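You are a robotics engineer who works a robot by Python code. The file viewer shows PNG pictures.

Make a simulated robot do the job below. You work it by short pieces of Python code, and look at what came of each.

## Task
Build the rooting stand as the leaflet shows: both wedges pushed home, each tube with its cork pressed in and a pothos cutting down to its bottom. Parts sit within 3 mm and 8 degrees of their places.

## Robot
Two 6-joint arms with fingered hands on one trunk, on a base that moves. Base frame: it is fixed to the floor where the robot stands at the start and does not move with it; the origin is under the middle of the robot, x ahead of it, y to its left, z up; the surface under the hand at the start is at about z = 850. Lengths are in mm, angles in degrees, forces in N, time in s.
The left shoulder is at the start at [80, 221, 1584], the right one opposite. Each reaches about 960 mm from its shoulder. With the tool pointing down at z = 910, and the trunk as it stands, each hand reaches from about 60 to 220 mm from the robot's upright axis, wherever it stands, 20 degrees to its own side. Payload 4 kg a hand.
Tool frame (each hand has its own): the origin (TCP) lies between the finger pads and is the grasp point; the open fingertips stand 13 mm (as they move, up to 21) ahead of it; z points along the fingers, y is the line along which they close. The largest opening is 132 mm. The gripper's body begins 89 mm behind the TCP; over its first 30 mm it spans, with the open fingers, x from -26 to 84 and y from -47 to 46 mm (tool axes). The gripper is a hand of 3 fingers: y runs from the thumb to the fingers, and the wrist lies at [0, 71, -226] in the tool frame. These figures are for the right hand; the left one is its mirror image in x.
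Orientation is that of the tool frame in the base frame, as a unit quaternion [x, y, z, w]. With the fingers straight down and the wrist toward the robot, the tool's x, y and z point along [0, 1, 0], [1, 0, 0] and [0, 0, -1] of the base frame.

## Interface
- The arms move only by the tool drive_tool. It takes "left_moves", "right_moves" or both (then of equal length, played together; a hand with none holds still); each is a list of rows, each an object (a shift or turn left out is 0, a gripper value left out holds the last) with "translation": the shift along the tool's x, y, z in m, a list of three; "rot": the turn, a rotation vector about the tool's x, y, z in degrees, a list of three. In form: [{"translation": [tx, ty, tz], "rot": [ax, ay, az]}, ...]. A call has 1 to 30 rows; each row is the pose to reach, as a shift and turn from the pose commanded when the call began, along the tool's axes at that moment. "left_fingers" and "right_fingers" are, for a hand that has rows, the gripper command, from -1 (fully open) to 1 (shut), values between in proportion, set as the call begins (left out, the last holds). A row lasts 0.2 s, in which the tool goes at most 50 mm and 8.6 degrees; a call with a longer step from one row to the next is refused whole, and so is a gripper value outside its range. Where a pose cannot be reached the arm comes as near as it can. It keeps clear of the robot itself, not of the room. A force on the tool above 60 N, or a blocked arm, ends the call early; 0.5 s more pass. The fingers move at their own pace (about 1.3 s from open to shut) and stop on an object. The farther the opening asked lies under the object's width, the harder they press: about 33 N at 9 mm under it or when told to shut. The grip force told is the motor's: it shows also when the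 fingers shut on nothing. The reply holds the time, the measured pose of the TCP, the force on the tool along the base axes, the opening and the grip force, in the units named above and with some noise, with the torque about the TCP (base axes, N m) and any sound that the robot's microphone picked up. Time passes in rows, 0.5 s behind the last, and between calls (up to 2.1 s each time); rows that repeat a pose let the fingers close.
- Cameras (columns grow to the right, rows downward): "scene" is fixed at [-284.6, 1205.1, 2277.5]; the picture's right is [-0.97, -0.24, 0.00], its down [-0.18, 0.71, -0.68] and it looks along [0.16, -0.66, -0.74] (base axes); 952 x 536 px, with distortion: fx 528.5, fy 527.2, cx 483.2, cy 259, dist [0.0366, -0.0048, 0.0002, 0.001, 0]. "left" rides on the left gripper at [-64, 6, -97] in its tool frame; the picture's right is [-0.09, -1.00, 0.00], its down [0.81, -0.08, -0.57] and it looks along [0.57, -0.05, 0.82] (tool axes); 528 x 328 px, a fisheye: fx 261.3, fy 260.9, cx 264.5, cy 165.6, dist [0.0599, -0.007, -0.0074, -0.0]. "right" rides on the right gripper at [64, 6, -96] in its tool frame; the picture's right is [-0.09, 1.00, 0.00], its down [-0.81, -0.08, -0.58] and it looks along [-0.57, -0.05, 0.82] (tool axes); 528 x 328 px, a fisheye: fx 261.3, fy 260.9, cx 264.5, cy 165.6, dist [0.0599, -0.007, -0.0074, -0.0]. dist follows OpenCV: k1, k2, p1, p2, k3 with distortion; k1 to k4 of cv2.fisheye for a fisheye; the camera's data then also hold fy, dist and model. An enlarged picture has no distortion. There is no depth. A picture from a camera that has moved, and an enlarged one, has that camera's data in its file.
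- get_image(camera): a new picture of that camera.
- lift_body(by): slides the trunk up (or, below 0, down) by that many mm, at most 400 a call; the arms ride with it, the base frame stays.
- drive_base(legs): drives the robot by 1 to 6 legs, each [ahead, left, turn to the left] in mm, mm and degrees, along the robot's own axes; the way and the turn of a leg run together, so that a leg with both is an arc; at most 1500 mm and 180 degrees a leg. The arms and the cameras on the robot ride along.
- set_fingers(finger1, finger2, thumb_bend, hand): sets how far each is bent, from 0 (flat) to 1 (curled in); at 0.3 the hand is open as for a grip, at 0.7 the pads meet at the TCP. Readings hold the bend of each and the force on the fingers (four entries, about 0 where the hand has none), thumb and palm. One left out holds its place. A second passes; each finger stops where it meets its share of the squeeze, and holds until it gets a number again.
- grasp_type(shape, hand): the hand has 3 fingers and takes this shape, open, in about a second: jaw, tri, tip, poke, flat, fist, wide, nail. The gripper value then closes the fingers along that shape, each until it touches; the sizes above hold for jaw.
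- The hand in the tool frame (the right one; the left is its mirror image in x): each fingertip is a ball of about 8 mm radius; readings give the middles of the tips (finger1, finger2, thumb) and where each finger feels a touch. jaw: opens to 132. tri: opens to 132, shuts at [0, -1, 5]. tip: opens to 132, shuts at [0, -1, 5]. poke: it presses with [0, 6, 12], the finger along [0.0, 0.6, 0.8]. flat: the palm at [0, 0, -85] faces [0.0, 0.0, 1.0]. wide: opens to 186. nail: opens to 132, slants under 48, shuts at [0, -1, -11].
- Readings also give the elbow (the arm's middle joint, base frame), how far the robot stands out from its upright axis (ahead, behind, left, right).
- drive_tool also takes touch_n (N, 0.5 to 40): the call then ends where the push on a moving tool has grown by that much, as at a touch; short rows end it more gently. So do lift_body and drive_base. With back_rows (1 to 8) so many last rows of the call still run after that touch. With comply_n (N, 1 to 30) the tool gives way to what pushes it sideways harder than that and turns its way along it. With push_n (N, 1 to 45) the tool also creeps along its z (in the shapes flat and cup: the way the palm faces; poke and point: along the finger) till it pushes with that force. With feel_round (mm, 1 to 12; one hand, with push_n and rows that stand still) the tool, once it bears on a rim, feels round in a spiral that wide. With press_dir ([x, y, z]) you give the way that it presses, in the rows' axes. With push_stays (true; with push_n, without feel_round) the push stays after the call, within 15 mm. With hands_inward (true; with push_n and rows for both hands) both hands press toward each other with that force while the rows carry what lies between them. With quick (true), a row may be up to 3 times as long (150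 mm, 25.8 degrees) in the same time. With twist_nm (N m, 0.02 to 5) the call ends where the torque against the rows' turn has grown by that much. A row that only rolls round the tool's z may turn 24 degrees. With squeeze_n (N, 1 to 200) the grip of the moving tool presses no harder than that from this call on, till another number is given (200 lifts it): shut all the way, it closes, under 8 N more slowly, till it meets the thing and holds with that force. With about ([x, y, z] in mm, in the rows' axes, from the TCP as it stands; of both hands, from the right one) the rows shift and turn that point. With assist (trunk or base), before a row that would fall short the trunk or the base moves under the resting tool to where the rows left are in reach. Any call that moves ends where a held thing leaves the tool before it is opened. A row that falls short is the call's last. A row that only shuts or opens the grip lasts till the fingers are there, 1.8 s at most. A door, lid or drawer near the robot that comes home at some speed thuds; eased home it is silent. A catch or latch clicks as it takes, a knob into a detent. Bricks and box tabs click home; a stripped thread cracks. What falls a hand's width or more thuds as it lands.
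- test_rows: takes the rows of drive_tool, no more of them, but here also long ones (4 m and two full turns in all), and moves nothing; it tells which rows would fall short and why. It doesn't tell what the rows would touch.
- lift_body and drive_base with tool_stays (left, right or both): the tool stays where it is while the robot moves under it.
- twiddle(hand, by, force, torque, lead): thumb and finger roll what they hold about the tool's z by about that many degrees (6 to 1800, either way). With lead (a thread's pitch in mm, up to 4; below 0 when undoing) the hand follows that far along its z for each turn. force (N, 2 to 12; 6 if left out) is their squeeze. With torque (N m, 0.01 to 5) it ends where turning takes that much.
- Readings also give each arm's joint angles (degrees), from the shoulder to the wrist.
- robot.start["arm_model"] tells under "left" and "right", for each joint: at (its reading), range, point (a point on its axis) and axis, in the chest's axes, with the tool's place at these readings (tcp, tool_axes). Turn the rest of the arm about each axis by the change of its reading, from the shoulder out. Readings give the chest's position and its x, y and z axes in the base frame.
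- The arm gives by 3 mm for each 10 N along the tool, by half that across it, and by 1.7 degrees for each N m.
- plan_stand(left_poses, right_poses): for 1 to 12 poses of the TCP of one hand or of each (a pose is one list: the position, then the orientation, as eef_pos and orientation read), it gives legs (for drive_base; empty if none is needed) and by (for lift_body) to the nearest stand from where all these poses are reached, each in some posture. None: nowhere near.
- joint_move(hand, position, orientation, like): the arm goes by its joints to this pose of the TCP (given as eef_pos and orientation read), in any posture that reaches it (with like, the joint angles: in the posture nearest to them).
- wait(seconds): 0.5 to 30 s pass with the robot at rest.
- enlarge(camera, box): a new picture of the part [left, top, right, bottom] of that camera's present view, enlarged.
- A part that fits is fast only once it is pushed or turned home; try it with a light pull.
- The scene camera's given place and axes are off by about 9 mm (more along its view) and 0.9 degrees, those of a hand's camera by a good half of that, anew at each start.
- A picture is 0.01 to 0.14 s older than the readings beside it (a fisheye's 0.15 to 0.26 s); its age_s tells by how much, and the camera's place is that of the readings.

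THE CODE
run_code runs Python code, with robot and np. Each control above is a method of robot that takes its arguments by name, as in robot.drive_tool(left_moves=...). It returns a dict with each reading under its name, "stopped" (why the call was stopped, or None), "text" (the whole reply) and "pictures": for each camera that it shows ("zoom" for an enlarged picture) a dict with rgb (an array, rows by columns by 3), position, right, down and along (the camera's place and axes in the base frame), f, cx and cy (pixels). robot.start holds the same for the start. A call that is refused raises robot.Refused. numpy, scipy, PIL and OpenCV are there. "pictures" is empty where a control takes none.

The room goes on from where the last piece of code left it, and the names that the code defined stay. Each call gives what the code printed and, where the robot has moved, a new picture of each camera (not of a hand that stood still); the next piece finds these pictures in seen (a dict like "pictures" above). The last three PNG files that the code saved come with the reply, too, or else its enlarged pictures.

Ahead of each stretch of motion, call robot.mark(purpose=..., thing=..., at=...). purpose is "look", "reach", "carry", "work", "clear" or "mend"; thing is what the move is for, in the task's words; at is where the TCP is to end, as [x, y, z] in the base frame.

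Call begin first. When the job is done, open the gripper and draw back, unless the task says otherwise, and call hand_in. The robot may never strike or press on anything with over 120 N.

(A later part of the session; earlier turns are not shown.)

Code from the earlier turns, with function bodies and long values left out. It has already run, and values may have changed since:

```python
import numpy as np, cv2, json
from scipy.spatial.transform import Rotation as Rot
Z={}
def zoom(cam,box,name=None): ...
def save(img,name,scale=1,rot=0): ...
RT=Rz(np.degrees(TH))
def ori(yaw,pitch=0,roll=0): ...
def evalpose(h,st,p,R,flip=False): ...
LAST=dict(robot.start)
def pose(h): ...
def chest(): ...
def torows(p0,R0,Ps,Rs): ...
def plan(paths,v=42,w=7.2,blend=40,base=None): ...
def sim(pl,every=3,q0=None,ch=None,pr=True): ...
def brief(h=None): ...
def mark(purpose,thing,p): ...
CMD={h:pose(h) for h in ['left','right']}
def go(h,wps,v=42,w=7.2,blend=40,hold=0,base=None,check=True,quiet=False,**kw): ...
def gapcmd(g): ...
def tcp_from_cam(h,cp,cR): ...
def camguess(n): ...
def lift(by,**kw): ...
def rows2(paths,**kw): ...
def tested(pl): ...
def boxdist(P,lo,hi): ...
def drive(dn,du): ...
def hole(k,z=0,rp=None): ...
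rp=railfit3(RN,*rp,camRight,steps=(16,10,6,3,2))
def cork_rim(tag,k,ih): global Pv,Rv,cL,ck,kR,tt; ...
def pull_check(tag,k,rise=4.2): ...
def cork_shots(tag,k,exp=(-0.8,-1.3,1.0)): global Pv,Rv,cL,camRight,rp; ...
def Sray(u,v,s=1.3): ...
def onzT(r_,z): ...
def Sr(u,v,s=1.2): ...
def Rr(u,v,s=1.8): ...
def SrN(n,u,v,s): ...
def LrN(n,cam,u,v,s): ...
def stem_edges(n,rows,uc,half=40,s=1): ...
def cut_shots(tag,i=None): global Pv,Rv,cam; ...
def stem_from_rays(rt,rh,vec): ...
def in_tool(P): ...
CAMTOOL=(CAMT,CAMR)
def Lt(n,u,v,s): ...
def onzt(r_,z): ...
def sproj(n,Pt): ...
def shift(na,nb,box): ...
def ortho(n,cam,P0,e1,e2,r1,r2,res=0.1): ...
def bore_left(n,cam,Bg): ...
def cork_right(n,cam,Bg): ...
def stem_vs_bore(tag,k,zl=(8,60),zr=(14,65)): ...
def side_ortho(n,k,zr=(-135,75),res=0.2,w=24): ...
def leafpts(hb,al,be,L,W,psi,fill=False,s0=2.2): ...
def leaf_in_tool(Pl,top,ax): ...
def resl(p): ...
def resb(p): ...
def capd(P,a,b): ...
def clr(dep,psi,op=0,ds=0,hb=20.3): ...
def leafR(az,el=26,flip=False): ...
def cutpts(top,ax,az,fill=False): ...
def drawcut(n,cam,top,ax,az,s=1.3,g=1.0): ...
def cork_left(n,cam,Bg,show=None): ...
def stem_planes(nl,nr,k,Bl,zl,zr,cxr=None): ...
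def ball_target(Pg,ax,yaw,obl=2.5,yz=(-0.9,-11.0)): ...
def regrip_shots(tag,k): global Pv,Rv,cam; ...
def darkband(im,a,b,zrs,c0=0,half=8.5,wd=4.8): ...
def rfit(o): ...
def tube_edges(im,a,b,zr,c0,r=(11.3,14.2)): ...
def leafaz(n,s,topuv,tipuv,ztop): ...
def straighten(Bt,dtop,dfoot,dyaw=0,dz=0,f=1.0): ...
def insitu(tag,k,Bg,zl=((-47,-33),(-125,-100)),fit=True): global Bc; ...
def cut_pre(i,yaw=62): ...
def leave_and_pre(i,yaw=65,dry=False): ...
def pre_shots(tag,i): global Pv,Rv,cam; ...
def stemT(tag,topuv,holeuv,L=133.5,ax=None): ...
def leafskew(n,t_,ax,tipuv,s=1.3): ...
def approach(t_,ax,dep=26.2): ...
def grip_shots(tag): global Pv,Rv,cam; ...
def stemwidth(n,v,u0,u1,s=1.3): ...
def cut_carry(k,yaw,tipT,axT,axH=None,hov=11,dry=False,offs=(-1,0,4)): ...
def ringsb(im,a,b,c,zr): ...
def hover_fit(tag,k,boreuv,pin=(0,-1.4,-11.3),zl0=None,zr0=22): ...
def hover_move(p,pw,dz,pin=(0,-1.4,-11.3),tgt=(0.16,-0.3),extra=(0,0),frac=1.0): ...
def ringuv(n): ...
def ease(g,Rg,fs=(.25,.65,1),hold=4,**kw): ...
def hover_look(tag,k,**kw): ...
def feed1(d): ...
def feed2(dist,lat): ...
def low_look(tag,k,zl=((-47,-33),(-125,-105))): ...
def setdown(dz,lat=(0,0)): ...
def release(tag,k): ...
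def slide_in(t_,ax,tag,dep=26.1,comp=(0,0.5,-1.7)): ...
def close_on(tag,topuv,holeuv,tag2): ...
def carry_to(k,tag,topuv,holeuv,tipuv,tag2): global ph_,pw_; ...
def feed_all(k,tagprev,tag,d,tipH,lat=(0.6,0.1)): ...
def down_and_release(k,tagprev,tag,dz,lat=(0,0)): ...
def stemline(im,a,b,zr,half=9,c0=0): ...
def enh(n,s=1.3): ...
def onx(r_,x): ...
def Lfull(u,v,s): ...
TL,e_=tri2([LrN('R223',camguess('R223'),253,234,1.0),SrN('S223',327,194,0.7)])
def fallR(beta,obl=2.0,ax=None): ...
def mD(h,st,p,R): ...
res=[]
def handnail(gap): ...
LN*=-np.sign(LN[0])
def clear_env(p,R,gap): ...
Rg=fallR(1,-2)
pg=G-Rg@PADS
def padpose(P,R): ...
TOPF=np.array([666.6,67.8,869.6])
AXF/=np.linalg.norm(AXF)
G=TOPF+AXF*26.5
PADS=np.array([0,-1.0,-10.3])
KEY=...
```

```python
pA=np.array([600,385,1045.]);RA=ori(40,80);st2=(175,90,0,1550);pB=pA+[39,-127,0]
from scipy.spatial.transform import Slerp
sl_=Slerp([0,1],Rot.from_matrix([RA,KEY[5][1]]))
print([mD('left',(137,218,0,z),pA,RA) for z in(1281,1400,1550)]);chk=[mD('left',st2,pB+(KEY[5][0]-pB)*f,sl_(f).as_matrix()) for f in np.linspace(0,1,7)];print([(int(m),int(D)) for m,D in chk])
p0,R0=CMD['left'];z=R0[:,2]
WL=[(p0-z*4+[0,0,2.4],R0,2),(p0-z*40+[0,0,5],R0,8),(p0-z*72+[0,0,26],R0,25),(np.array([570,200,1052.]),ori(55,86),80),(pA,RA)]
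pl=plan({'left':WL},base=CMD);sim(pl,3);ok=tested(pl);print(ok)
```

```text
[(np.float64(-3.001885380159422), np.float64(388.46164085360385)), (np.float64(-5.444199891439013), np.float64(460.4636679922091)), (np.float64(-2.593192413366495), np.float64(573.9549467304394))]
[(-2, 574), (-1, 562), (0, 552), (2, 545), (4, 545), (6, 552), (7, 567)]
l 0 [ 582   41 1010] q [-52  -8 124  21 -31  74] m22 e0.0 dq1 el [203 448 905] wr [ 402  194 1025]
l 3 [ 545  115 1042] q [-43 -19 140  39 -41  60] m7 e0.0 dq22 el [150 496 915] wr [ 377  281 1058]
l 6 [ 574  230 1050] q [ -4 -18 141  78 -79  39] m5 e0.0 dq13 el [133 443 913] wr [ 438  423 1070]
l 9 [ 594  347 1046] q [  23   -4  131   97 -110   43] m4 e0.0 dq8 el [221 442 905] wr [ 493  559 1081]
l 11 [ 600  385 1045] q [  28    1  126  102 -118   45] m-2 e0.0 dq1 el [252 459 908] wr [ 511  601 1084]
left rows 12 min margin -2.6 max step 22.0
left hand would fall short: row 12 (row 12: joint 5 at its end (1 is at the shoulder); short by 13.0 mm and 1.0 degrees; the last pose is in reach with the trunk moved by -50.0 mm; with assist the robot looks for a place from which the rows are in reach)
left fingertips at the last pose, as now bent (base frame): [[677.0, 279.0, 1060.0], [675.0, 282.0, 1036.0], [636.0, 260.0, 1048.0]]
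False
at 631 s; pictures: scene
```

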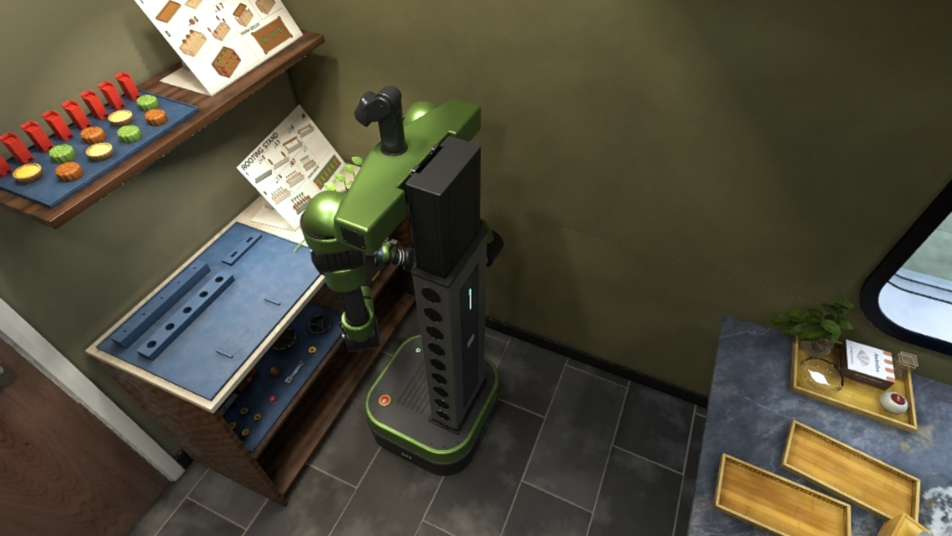

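```python
pA=np.array([612,385,1040.]);RA=ori(62,82);pB=pA+[39,-127,0]
sl_=Slerp([0,1],Rot.from_matrix([RA,KEY[5][1]]))
c1_=[mD('left',(137,218,0,z),pA,RA) for z in(1281,1400,1550)];chk=[mD('left',st2,pB+(KEY[5][0]-pB)*f,sl_(f).as_matrix()) for f in np.linspace(0,1,7)];print([(int(m),int(D)) for m,D in c1_+chk])
WL=[(p0-z*4+[0,0,2.4],R0,2),(p0-z*40+[0,0,5],R0,8),(p0-z*72+[0,0,26],R0,25),(np.array([578,200,1050.]),ori(62,85),80),(pA,RA)]
pl=plan({'left':WL},base=CMD);sim(pl,4);ok=tested(pl);print(ok)
if ok and min(m for m,_ in c1_+chk)>2:
    mark('mend','the cutting that fell behind the stand',pA);r=go('left',WL,hold=0,fingers=gapcmd(28),quiet=True)
    lift(269,tool_stays='left');drive(39,-127);brief()
```

```text
[(9, 331), (18, 416), (21, 543), (21, 543), (18, 535), (16, 529), (14, 527), (12, 532), (9, 545), (7, 567)]
l 0 [ 582   41 1010] q [-52  -8 124  21 -31  74] m22 e0.0 dq1 el [203 448 905] wr [ 401  194 1025]
l 4 [ 561  153 1045] q [-34 -20 142  47 -46  55] m5 e0.0 dq15 el [133 492 917] wr [ 390  315 1063]
l 8 [ 598  308 1044] q [ 10 -18 142  79 -83  39] m5 e0.0 dq10 el [131 424 914] wr [ 433  476 1071]
l 11 [ 612  385 1040] q [ 26 -12 136  87 -97  40] m10 e0.0 dq1 el [176 420 907] wr [ 448  552 1071]
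left rows 12 min margin 3.7 max step 17.1
True
left t639.6 p [ 609.61  385.09 1040.8 ] y [0.47 0.88 0.  ] z [ 0.87 -0.47 -0.14] F [0.29 0.06 0.1 ] gap 28.2 gf 0.1 q [ 26.1 -16.6  94.5  83.  -93.1  -7.7]
right t639.6 p [ 478.75   66.24 1159.7 ] y [ 0. -1. -0.] z [0.84 0.   0.54] F [-0.18 -0.65 -0.2 ] gap 110.4 gf 0.0 q [  2.  -39.5 100.5 134.9 -69.7 -69.3]
[ 135.94  218.79 1550.2 ] [-803.0, 37.0]
[136.   217.47   0.  ] [172.2   90.52   0.  ] -11.2
left t641.8 p [ 648.38  262.13 1040.7 ] y [0.47 0.88 0.01] z [ 0.88 -0.47 -0.14] F [ 0.02 -0.1   0.1 ] gap 28.3 gf 0.1 q [ 26.1 -16.5  94.5  83.  -93.1  -7.6]
right t641.8 p [ 517.41  -58.69 1158.2 ] y [ 0. -1.  0.] z [0.84 0.   0.54] F [-0.14 -0.33  0.5 ] gap 110.4 gf 0.1 q [  2.  -39.5 100.6 134.9 -69.7 -69.3]
at 642 s; pictures: scene, right, left
```

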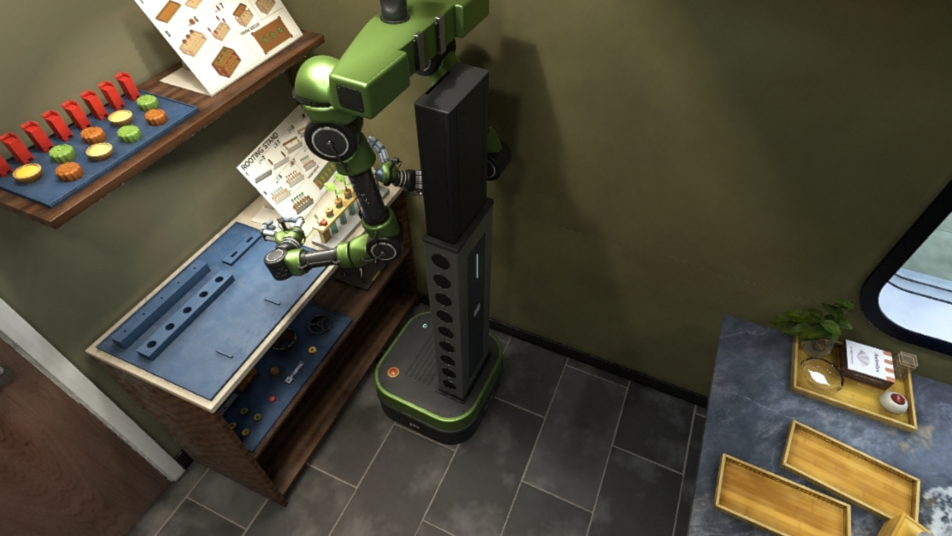

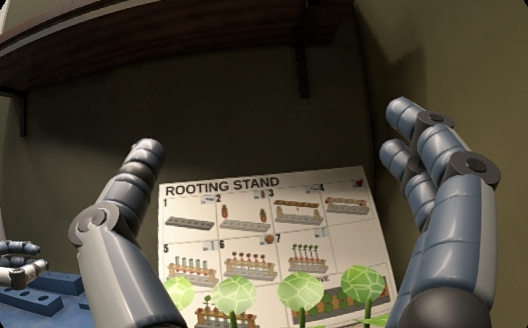

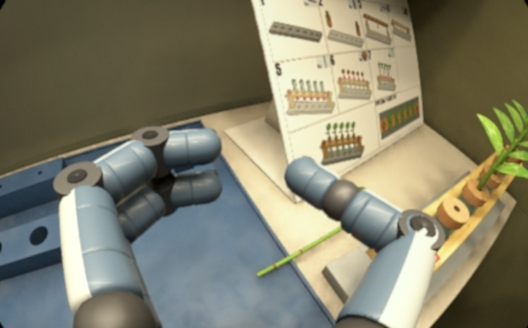

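```python
print(CMD['left'][0],pose('left')[0])
WL=[(KEY[5][0]+[0,8,22],KEY[5][1],25),(KEY[4][0]+[0,6,6],KEY[4][1])]
pl=plan({'left':WL},base=CMD);sim(pl,3);ok=tested(pl)
print([min(clear_env(p,R,16).items(),key=lambda kv:kv[1]) for p,R in zip(pl['left'][2],pl['left'][3])])
if ok:
    mark('reach','the cutting that fell behind the stand',WL[-1][0]);r=go('left',WL,hold=4,fingers=gapcmd(16),quiet=True);brief('left');print(LAST['left_fingertips'])
    Z['L224']=zoom('left',[200,60,360,260]);cam=camguess('L224');Pv,Rv=tcp_from_cam('left',*cam);print(Pv,CMD['left'][0]);save(Z['L224'],'a.png',1.5)
    Z['S224']=zoom('scene',[280,195,370,262]);save(Z['S224'],'b.png',1.3)
```

```text
[ 647.91  258.88 1040.  ] [ 648.38  262.13 1040.7 ]
l 0 [ 649  259 1036] q [ 25 -16  95  81 -93  -6] m21 e0.0 dq2 el [ 191  286 1179] wr [ 488  428 1077]
l 3 [ 654  257 1010] q [ 22 -12  98  63 -98  -2] m17 e0.0 dq6 el [ 212  299 1175] wr [ 526  426 1115]
l 6 [659 255 983] q [  15   -7   99   45 -102    1] m12 e0.0 dq5 el [ 239  311 1173] wr [ 571  399 1147]
l 9 [665 252 955] q [   5   -2   97   27 -107    4] m7 e0.0 dq5 el [ 273  316 1174] wr [ 615  350 1165]
l 12 [674 235 914] q [  -6    6   85   12 -110    7] m4 e0.0 dq7 el [ 325  307 1181] wr [ 665  272 1147]
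l 14 [680 209 886] q [ -10   12   73   12 -108   12] m6 e0.0 dq3 el [ 360  295 1191] wr [ 692  238 1120]
left rows 15 min margin 4.8 max step 8.3
[('wedge', 91), ('wedge', 88), ('wedge', 85), ('wedge', 82), ('rail', 80), ('rail', 77), ('rail', 74), ('rail', 72), ('rail', 71), ('rail', 70), ('rail', 69), ('rail', 69), ('wedge', 46), ('table', 32), ('table', 25)]
left t646.2 p [681.41 209.62 884.8 ] y [0.97 0.06 0.24] z [ 0.25 -0.1  -0.96] F [ 1.35 -0.14  0.  ] gap 16.1 gf 0.0 q [  -9.9   10.8   74.1   11.7 -108.8   11.8]
[[-12.0, 16.6, -11.0], [12.1, 16.5, -11.2], [0.5, -17.0, -11.8]]
[683.11 210.83 882.93] [679.56 209.19 885.52]
at 646 s; pictures: scene, left, a.png, b.png
```

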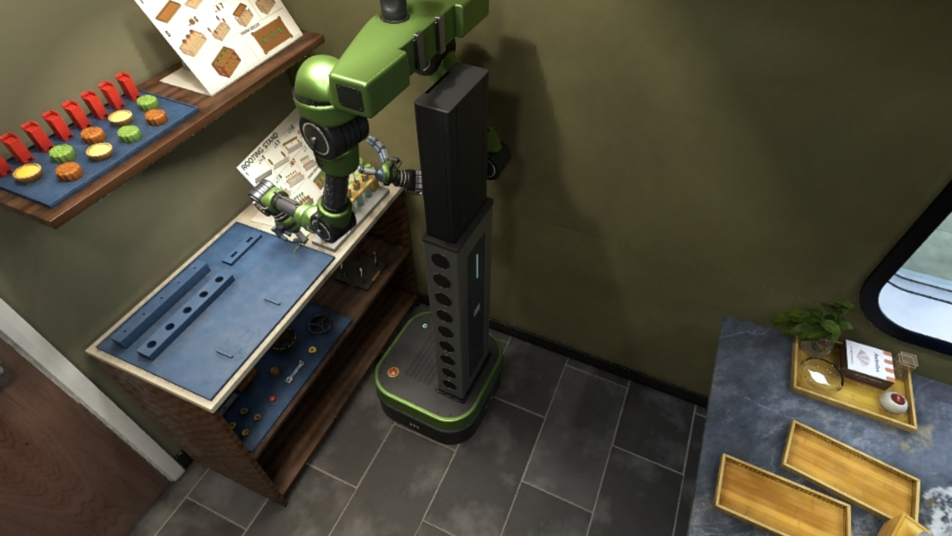

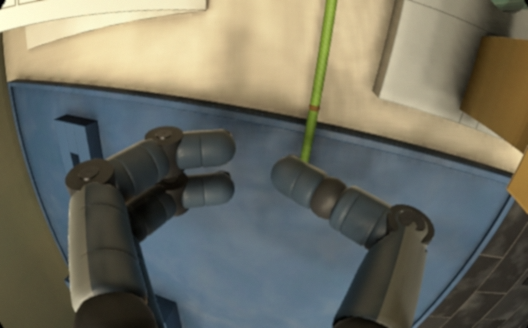

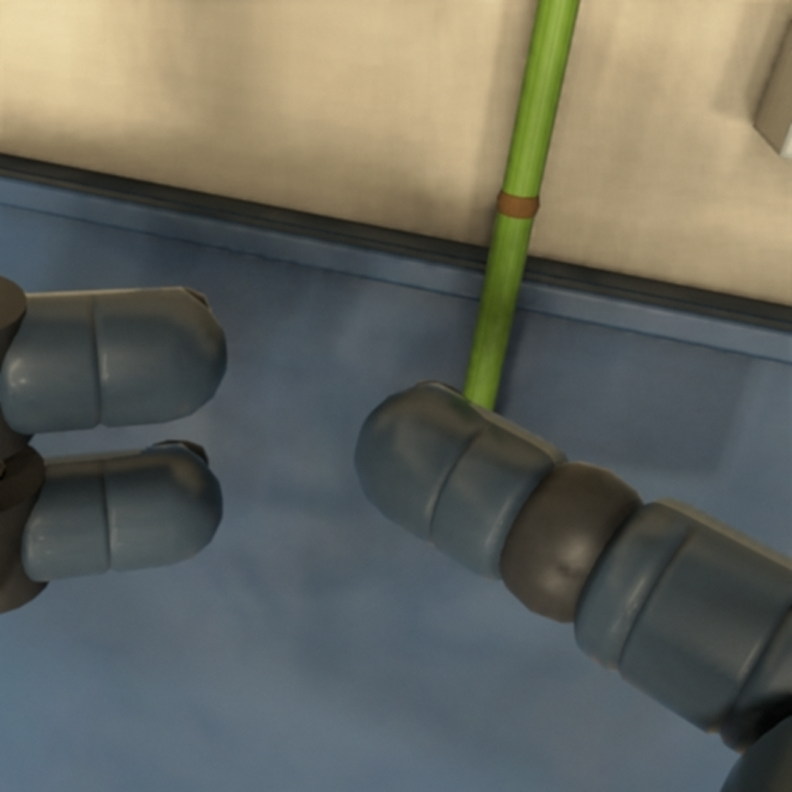

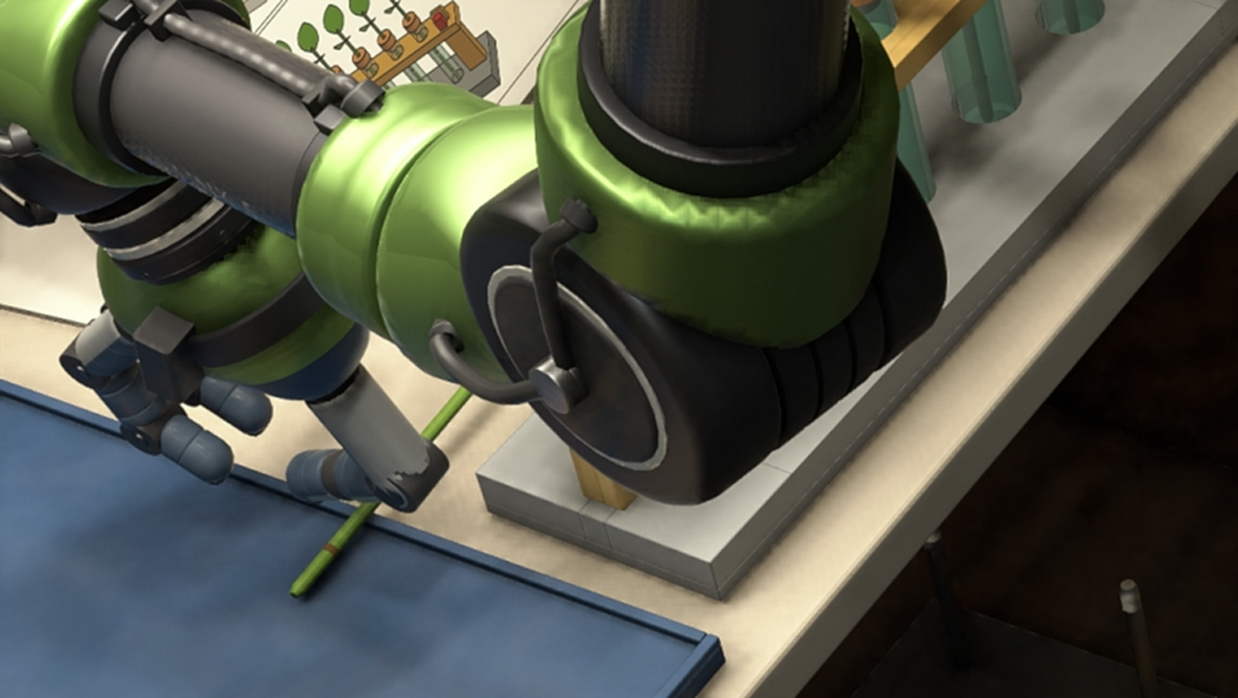

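```python
Z['L224b']=zoom('left',[300,0,420,130]);Z['L224c']=zoom('left',[170,0,240,50])
save(Z['L224b'],'a.png',1.5);save(Z['L224c'],'b.png',1.0)
print('base corners (scene)',onzT(SrN('S224',478,471,1.3),868.4),onzT(SrN('S224',712,561,1.3),868.4),'ring1',onzT(SrN('S224',332,549,1.3),862),onzT(SrN('S222',438,347,1.0),862))
print('ring2 ray at z 863.9',onzT(LrN('L224',cam,518,206,1.5),863.9))
```

```text
base corners (scene) [631.44 168.67 868.4 ] [531.6  167.61 868.4 ] ring1 [658.04 217.5  862.  ] [657.87 218.32 862.  ]
ring2 ray at z 863.9 [660.19 184.48 863.9 ]
at 646 s; pictures: a.png, b.png
```

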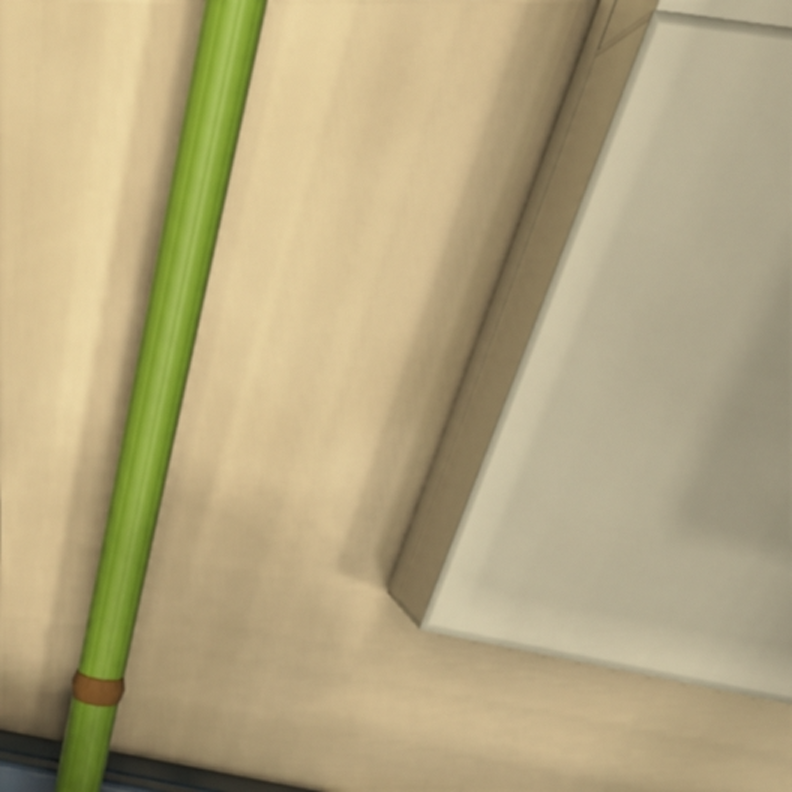

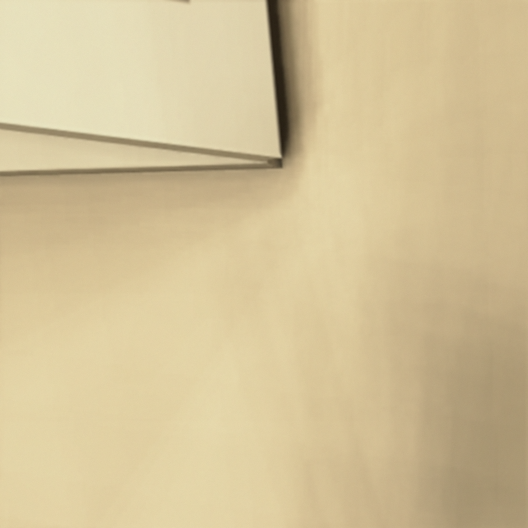

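```python
cb=camguess('L224b');cc=camguess('L224c')
KN=[(LrN('L224b',cb,423,629,1.5),np.array([632.05,170.55,868.4])),(LrN('L224c',cc,281,160,1.0),np.array([729.6,143.3,850.8])),(LrN('L224b',cb,98,689,1.5),np.array([659.7,183.4,863.6]))]
for (o,d),P in KN: print(onzT((o,d),P[2])-P)
A=sum(np.eye(3)-np.outer(d,d) for (o,d),P in KN);b_=sum((np.eye(3)-np.outer(d,d))@P for (o,d),P in KN);oc=np.linalg.solve(A,b_);print('camera',oc,'guess',cb[0],oc-cb[0])
print('base back edge',onzT(LrN('L224b',(oc,cb[1]),654,12,1.5),868.4),'base foot',(lambda o,d:o+d*(632.05-o[0])/d[0])(*LrN('L224b',(oc,cb[1]),388,588,1.5)))
for uv in((236,3),(168,330),(98,689)):
    o,d=LrN('L224b',(oc,cb[1]),*uv,1.5);s=np.linalg.lstsq(np.stack([d,-AXF],1),TOPF-o,rcond=None)[0];print((o+d*s[0]).round(1),(o+d*s[0]-TOPF-AXF*s[1]).round(2),s[1].round(1))
PvT=Pv+oc-cb[0];print('true TCP',PvT,'CMD-true',CMD['left'][0]-PvT,np.degrees(Rot.from_matrix(Rv@CMD['left'][1].T).as_rotvec()))
```

```text
[-0.54  0.07  0.  ]
[0.06 1.14 0.  ]
[0.51 1.02 0.  ]
camera [661.74 150.6  992.75] guess [661.73 151.3  993.09] [ 0.01 -0.7  -0.34]
base back edge [632.41 122.15 868.4 ] base foot [632.05 169.41 849.04]
[663.7 125.  866.6] [0.49 0.03 0.  ] 57.3
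[662.5 149.  865.3] [0.68 0.04 0.  ] 81.4
[660.2 183.7 863.4] [0.46 0.03 0.  ] 116.2
true TCP [683.12 210.13 882.59] CMD-true [-3.56 -0.94  2.93] [ 0.26  0.   -0.26]
at 646 s; pictures: none, as the robot has not moved
```

```python
OFF=np.array([-3.1,-0.9,2.9])
Ks=padpose(G+[5,6,13.5],fallR(0,-2))
WL=[(KEY[3][0]+OFF+[0,0,1],KEY[3][1],20),(KEY[2][0]+OFF+[0,2,0],KEY[2][1],12),(Ks[0]+OFF,Ks[1])]
pl=plan({'left':WL},v=12,w=3,base=CMD);sim(pl,3);ok=tested(pl)
print([min(clear_env(p-OFF,R,14).items(),key=lambda kv:kv[1]) for p,R in zip(pl['left'][2],pl['left'][3])])
if ok:
    mark('reach','the cutting that fell behind the stand',Ks[0]);r=go('left',WL,v=12,w=3,hold=4,fingers=gapcmd(13),quiet=True,touch_n=2.5);brief('left');print(r['stopped'],LAST['left_fingertips'],LAST['left_mean force'])
    def fall_shots(tag):
        global cam,Pv,Rv
        Z['L%sa'%tag]=zoom('left',[190,80,350,240]);Z['L%sb'%tag]=zoom('left',[205,215,305,315]);cam=camguess('L%sa'%tag);Pv,Rv=tcp_from_cam('left',*cam);print(Pv,CMD['left'][0]-Pv)
        save(Z['L%sa'%tag],'a.png',1.5);save(Z['L%sb'%tag],'b.png',1.3)
    fall_shots('225')
```

```text
l 0 [680 205 885] q [ -10   12   72   12 -108   12] m6 e0.0 dq1 el [ 363  293 1192] wr [ 694  234 1119]
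l 3 [680 173 880] q [ -14   16   66   15 -108   16] m6 e0.0 dq2 el [ 383  281 1200] wr [ 707  202 1113]
l 6 [680 138 878] q [ -18   19   60   17 -107   19] m7 e0.0 dq1 el [ 403  265 1210] wr [ 717  167 1109]
l 9 [672 107 875] q [ -21   25   50   19 -108   23] m7 e0.0 dq4 el [ 431  245 1227] wr [ 731  132 1103]
l 11 [668  98 874] q [ -22   28   45   20 -108   23] m7 e0.0 dq1 el [ 444  237 1237] wr [ 737  122 1099]
left rows 12 min margin 6.5 max step 4.6
[('table', 22), ('rail', 18), ('rail', 10), ('rail', 5), ('rail', 6), ('rail', 7), ('rail', 7), ('rail', 7), ('rail', 6), ('rail', 4), ('rail', 2), ('rail', 2)]
left t651.9 p [669.72 100.15 873.4 ] y [1.   0.06 0.01] z [ 0.01 -0.08 -1.  ] F [ 1.08  0.73 -1.  ] gap 12.7 gf 0.0 q [ -21.6   26.3   47.6   20.1 -108.4   23.6]
None [[-12.2, 14.3, -10.7], [11.3, 14.2, -10.8], [0.3, -14.5, -11.4]] [0.15, 0.16, -0.17]
[670.51 101.62 870.27] [-2.52 -3.14  4.07]
at 652 s; pictures: scene, left, a.png, b.png
```

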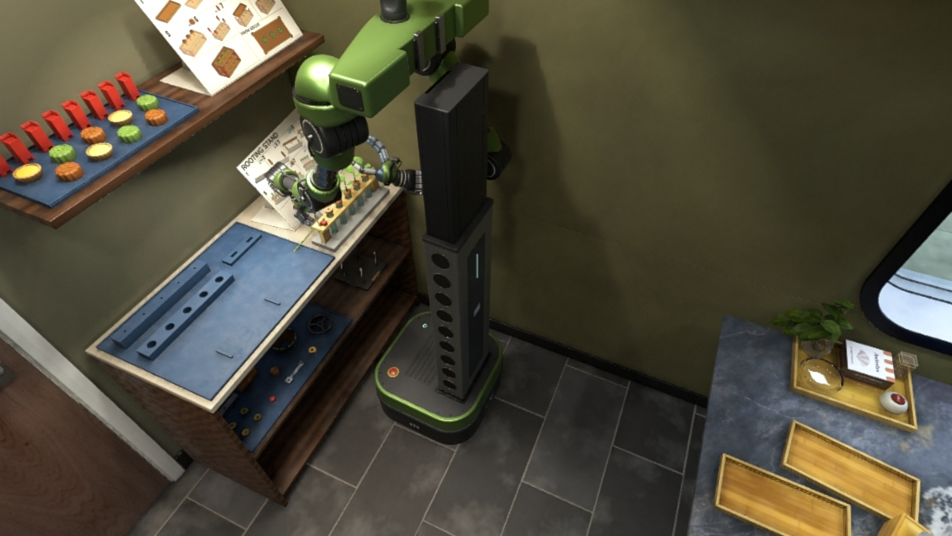

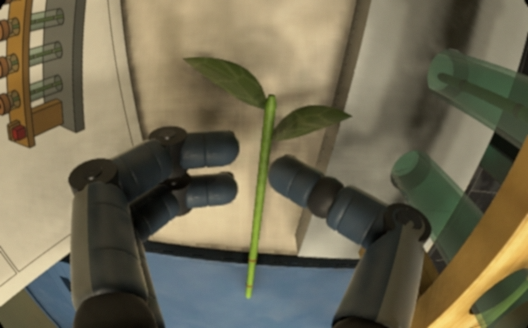

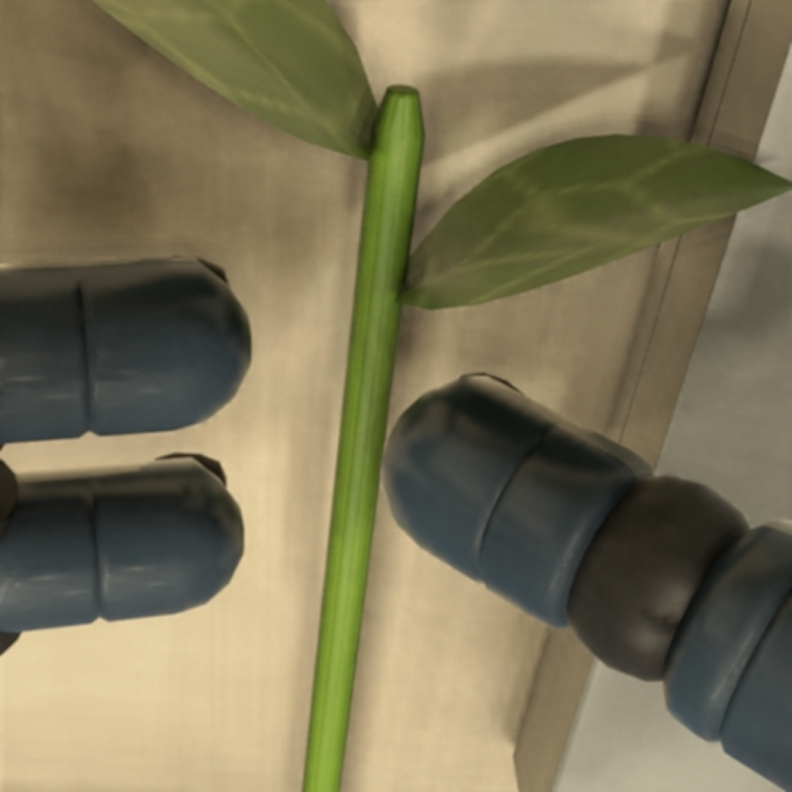

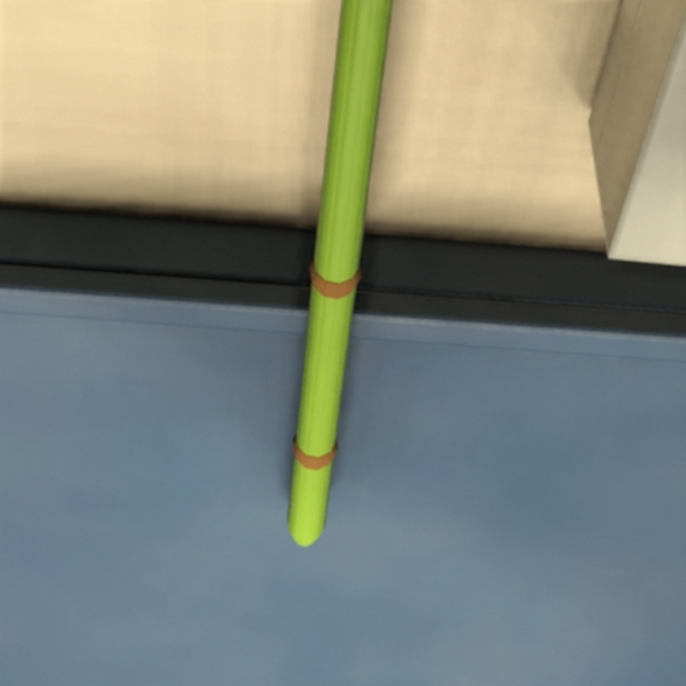

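```python
import inspect
print(CAMTOOL)
save(Z['L225a'],'a.png',1.5);save(Z['L225b'],'b.png',1.3)
r=robot.get_image(camera='left')
from PIL import Image
Image.fromarray(r['pictures']['left']['rgb']).resize((1056,656),Image.LANCZOS).save('c.png')
print(CMD['left'],pose('left'),Pv,Rv)
```

```text
(array([ -71.05,    2.1 , -105.28]), array([[-0.1 ,  0.81,  0.58],
       [-1.  , -0.08, -0.06],
       [-0.01, -0.58,  0.81]]))
(array([667.99,  98.47, 874.34]), array([[-0.06,  1.  ,  0.01],
       [ 0.99,  0.06, -0.09],
       [-0.09, -0.  , -1.  ]])) (array([669.72, 100.15, 873.4 ]), array([[-0.06,  1.  ,  0.01],
       [ 0.99,  0.06, -0.08],
       [-0.08,  0.01, -1.  ]])) [670.51 101.62 870.27] [[-0.06  1.    0.01]
 [ 0.99  0.06 -0.08]
 [-0.08  0.01 -1.  ]]
at 652 s; pictures: a.png, b.png, c.png
```

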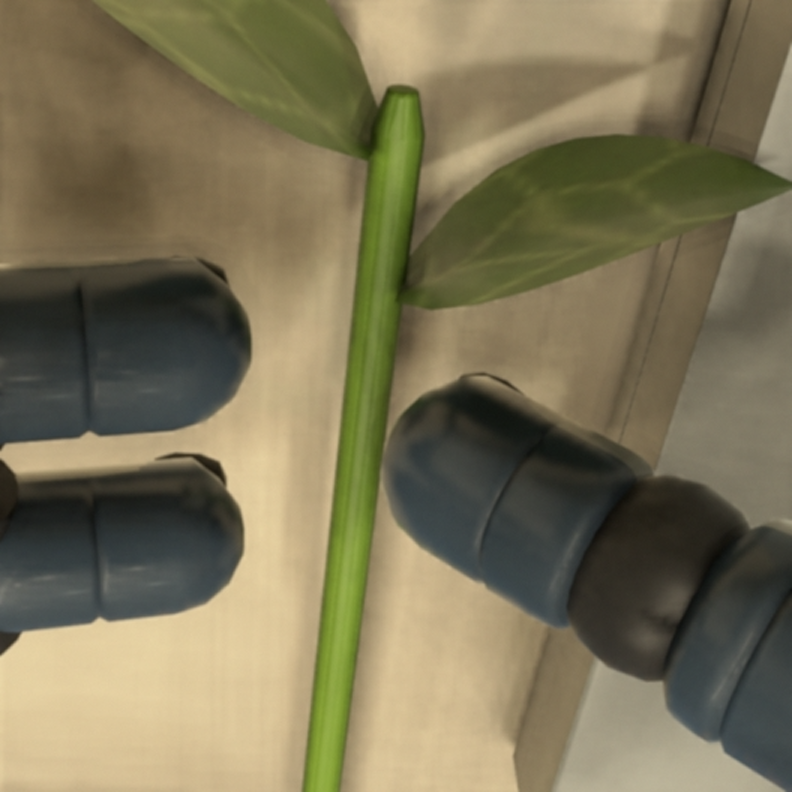

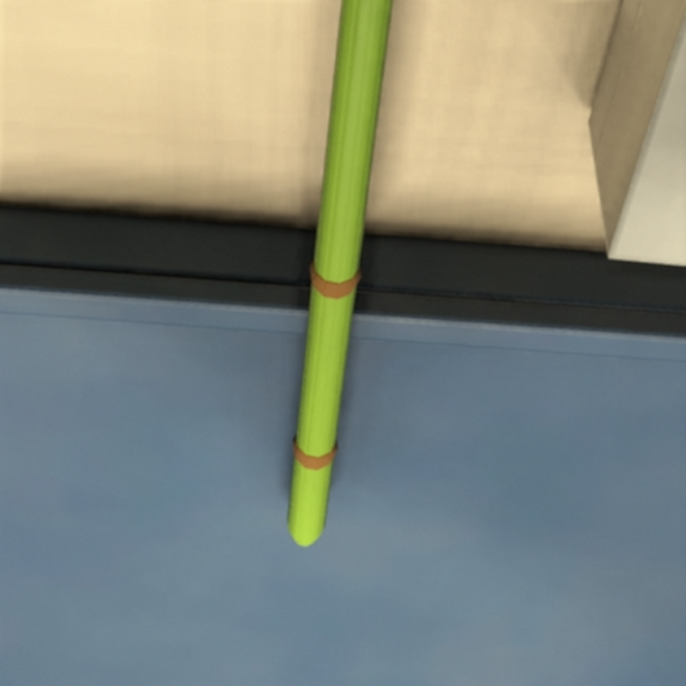

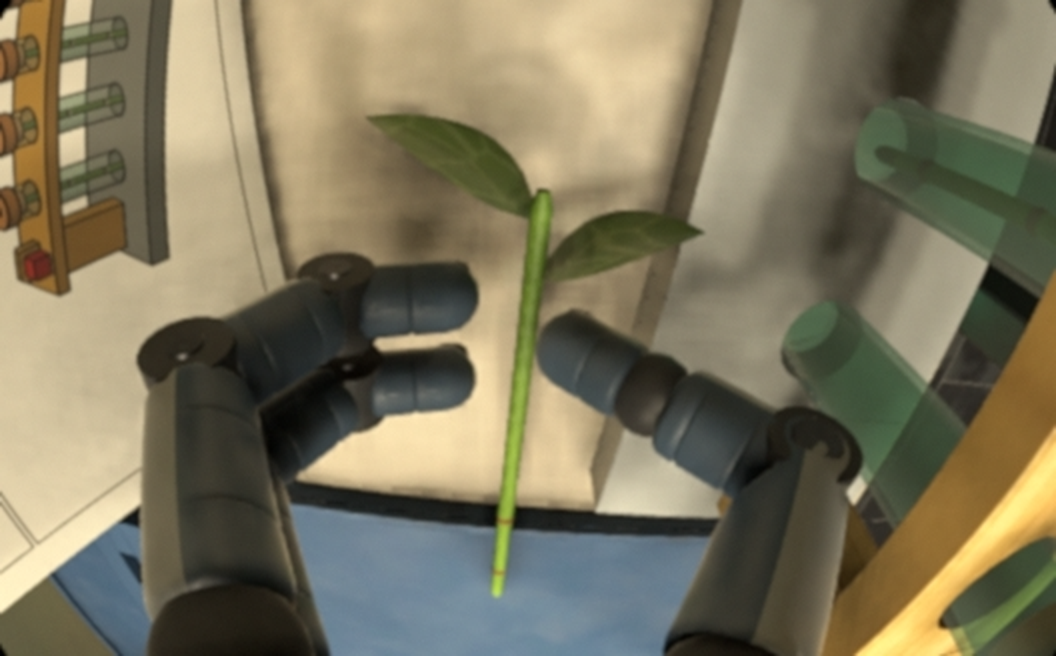

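```python
from scipy.optimize import least_squares
def stemfit(obs,x0):
    """obs: list of (ray, dist from top). returns top, dir in tool frame"""
    def res(x):
        t=x[:3];d=np.array([1,x[3],x[4]]);d/=np.linalg.norm(d);out=[]
        for (o,v),s in obs:
            P=t+d*s-o;out+=list(np.cross(v,P/np.linalg.norm(P))*1000)
        return out
    s=least_squares(res,x0);d=np.array([1,s.x[3],s.x[4]]);return s.x[:3],d/np.linalg.norm(d),np.round(s.fun,1)
obs=[(Lt('L225a',403,92,1.5),0),(Lt('L225b',336,275,1.3),174.1-57.6),(Lt('L225b',316,445,1.3),174.1-22),(Lt('L225b',305,530,1.3),174.1-1.5)]
t,d,f=stemfit(obs,[-30,-5,3,0,0]);print(t,d,f)
print('pred',in_tool(TOPF),Rv.T@AXF)
print('world',Pv+Rv@t,Rv@d,Pv+Rv@(t+d*174.1))
# with world height assumptions
for (o,v),s in obs:
    for zt in (in_tool(TOPF+AXF/np.linalg.norm(AXF)*s)[2],):
        print(s,onzt((o,v),zt))
```

```text
[-31.64  -5.73   3.52] [ 1.   -0.   -0.03] [ 0.1  0.  -0.  -0.1 -0.2  0.2 -0.1  0.4  0.2  0.2 -0.3 -0.4]
pred [-33.35  -5.96   3.42] [ 1.    0.   -0.03]
world [666.73  69.51 869.36] [-0.06  1.   -0.06] [656.24 242.99 859.19]
0 [-31.67  -5.71   3.42]
116.5 [83.8  -5.72 -0.14]
152.1 [118.52  -5.71  -1.23]
172.6 [138.93  -5.57  -1.85]
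at 652 s; pictures: none, as the robot has not moved
```

```python
Gw=Pv+Rv@(t+d*26.3)
Rg=fallR(2.5,-2)
Rc0=CMD['left'][1]
dR=Rg@Rc0.T
Rv2=dR@Rv
Pt=Gw-Rv2@PADS
off=CMD['left'][0]-Pv
g=Pt+off
print(Gw,Pt,g,g-CMD['left'][0],clear_env(Pt,Rv2,12.7))
p0=CMD['left'][0];dl=g-p0;w=Rot.from_matrix(dR).as_rotvec()
W=[]
for fh,fv in [(.25,.08),(.6,.25),(.9,.5),(1,.75),(1,.93),(1,1),(1,1),(1,1),(1,1)]:
    W.append((p0+dl*np.array([fh,fh,fv]),Rot.from_rotvec(w*fv).as_matrix()@Rc0))
print(robot.test_rows(left_moves=torows(p0,Rc0,np.array([x[0] for x in W]),np.array([x[1] for x in W])))['text'])
mark('reach','fallen cutting',Pt)
r=rows2({'left':W},touch_n=3);print(r['stopped']);brief('left')
fall_shots('226')
```

```text
[665.14  95.72 867.83] [665.82  94.89 857.53] [663.3   91.75 861.6 ] [ -4.69  -6.72 -12.74] {'rail': 5, 'wedge': 23, 'post': 18, 'base': 3, 'tube': 5, 'leaves': 24, 'leaflet': 29, 'table': 9}
every row is in reach
left fingertips at the last pose, as now bent (base frame): [[684.0, -53.0, 873.0], [686.0, -29.0, 871.0], [656.0, -37.0, 874.0]]
None
left t653.9 p [665.16  92.4  860.6 ] y [ 1.    0.06 -0.04] z [-0.03 -0.09 -1.  ] F [-0.41  0.02 -0.3 ] gap 12.7 gf 0.2 q [ -22.1   29.9   38.6   21.  -105.3   22.3]
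[666.02  93.82 858.3 ] [-2.72 -2.07  3.3 ]
at 654 s; pictures: scene, left, a.png, b.png
```

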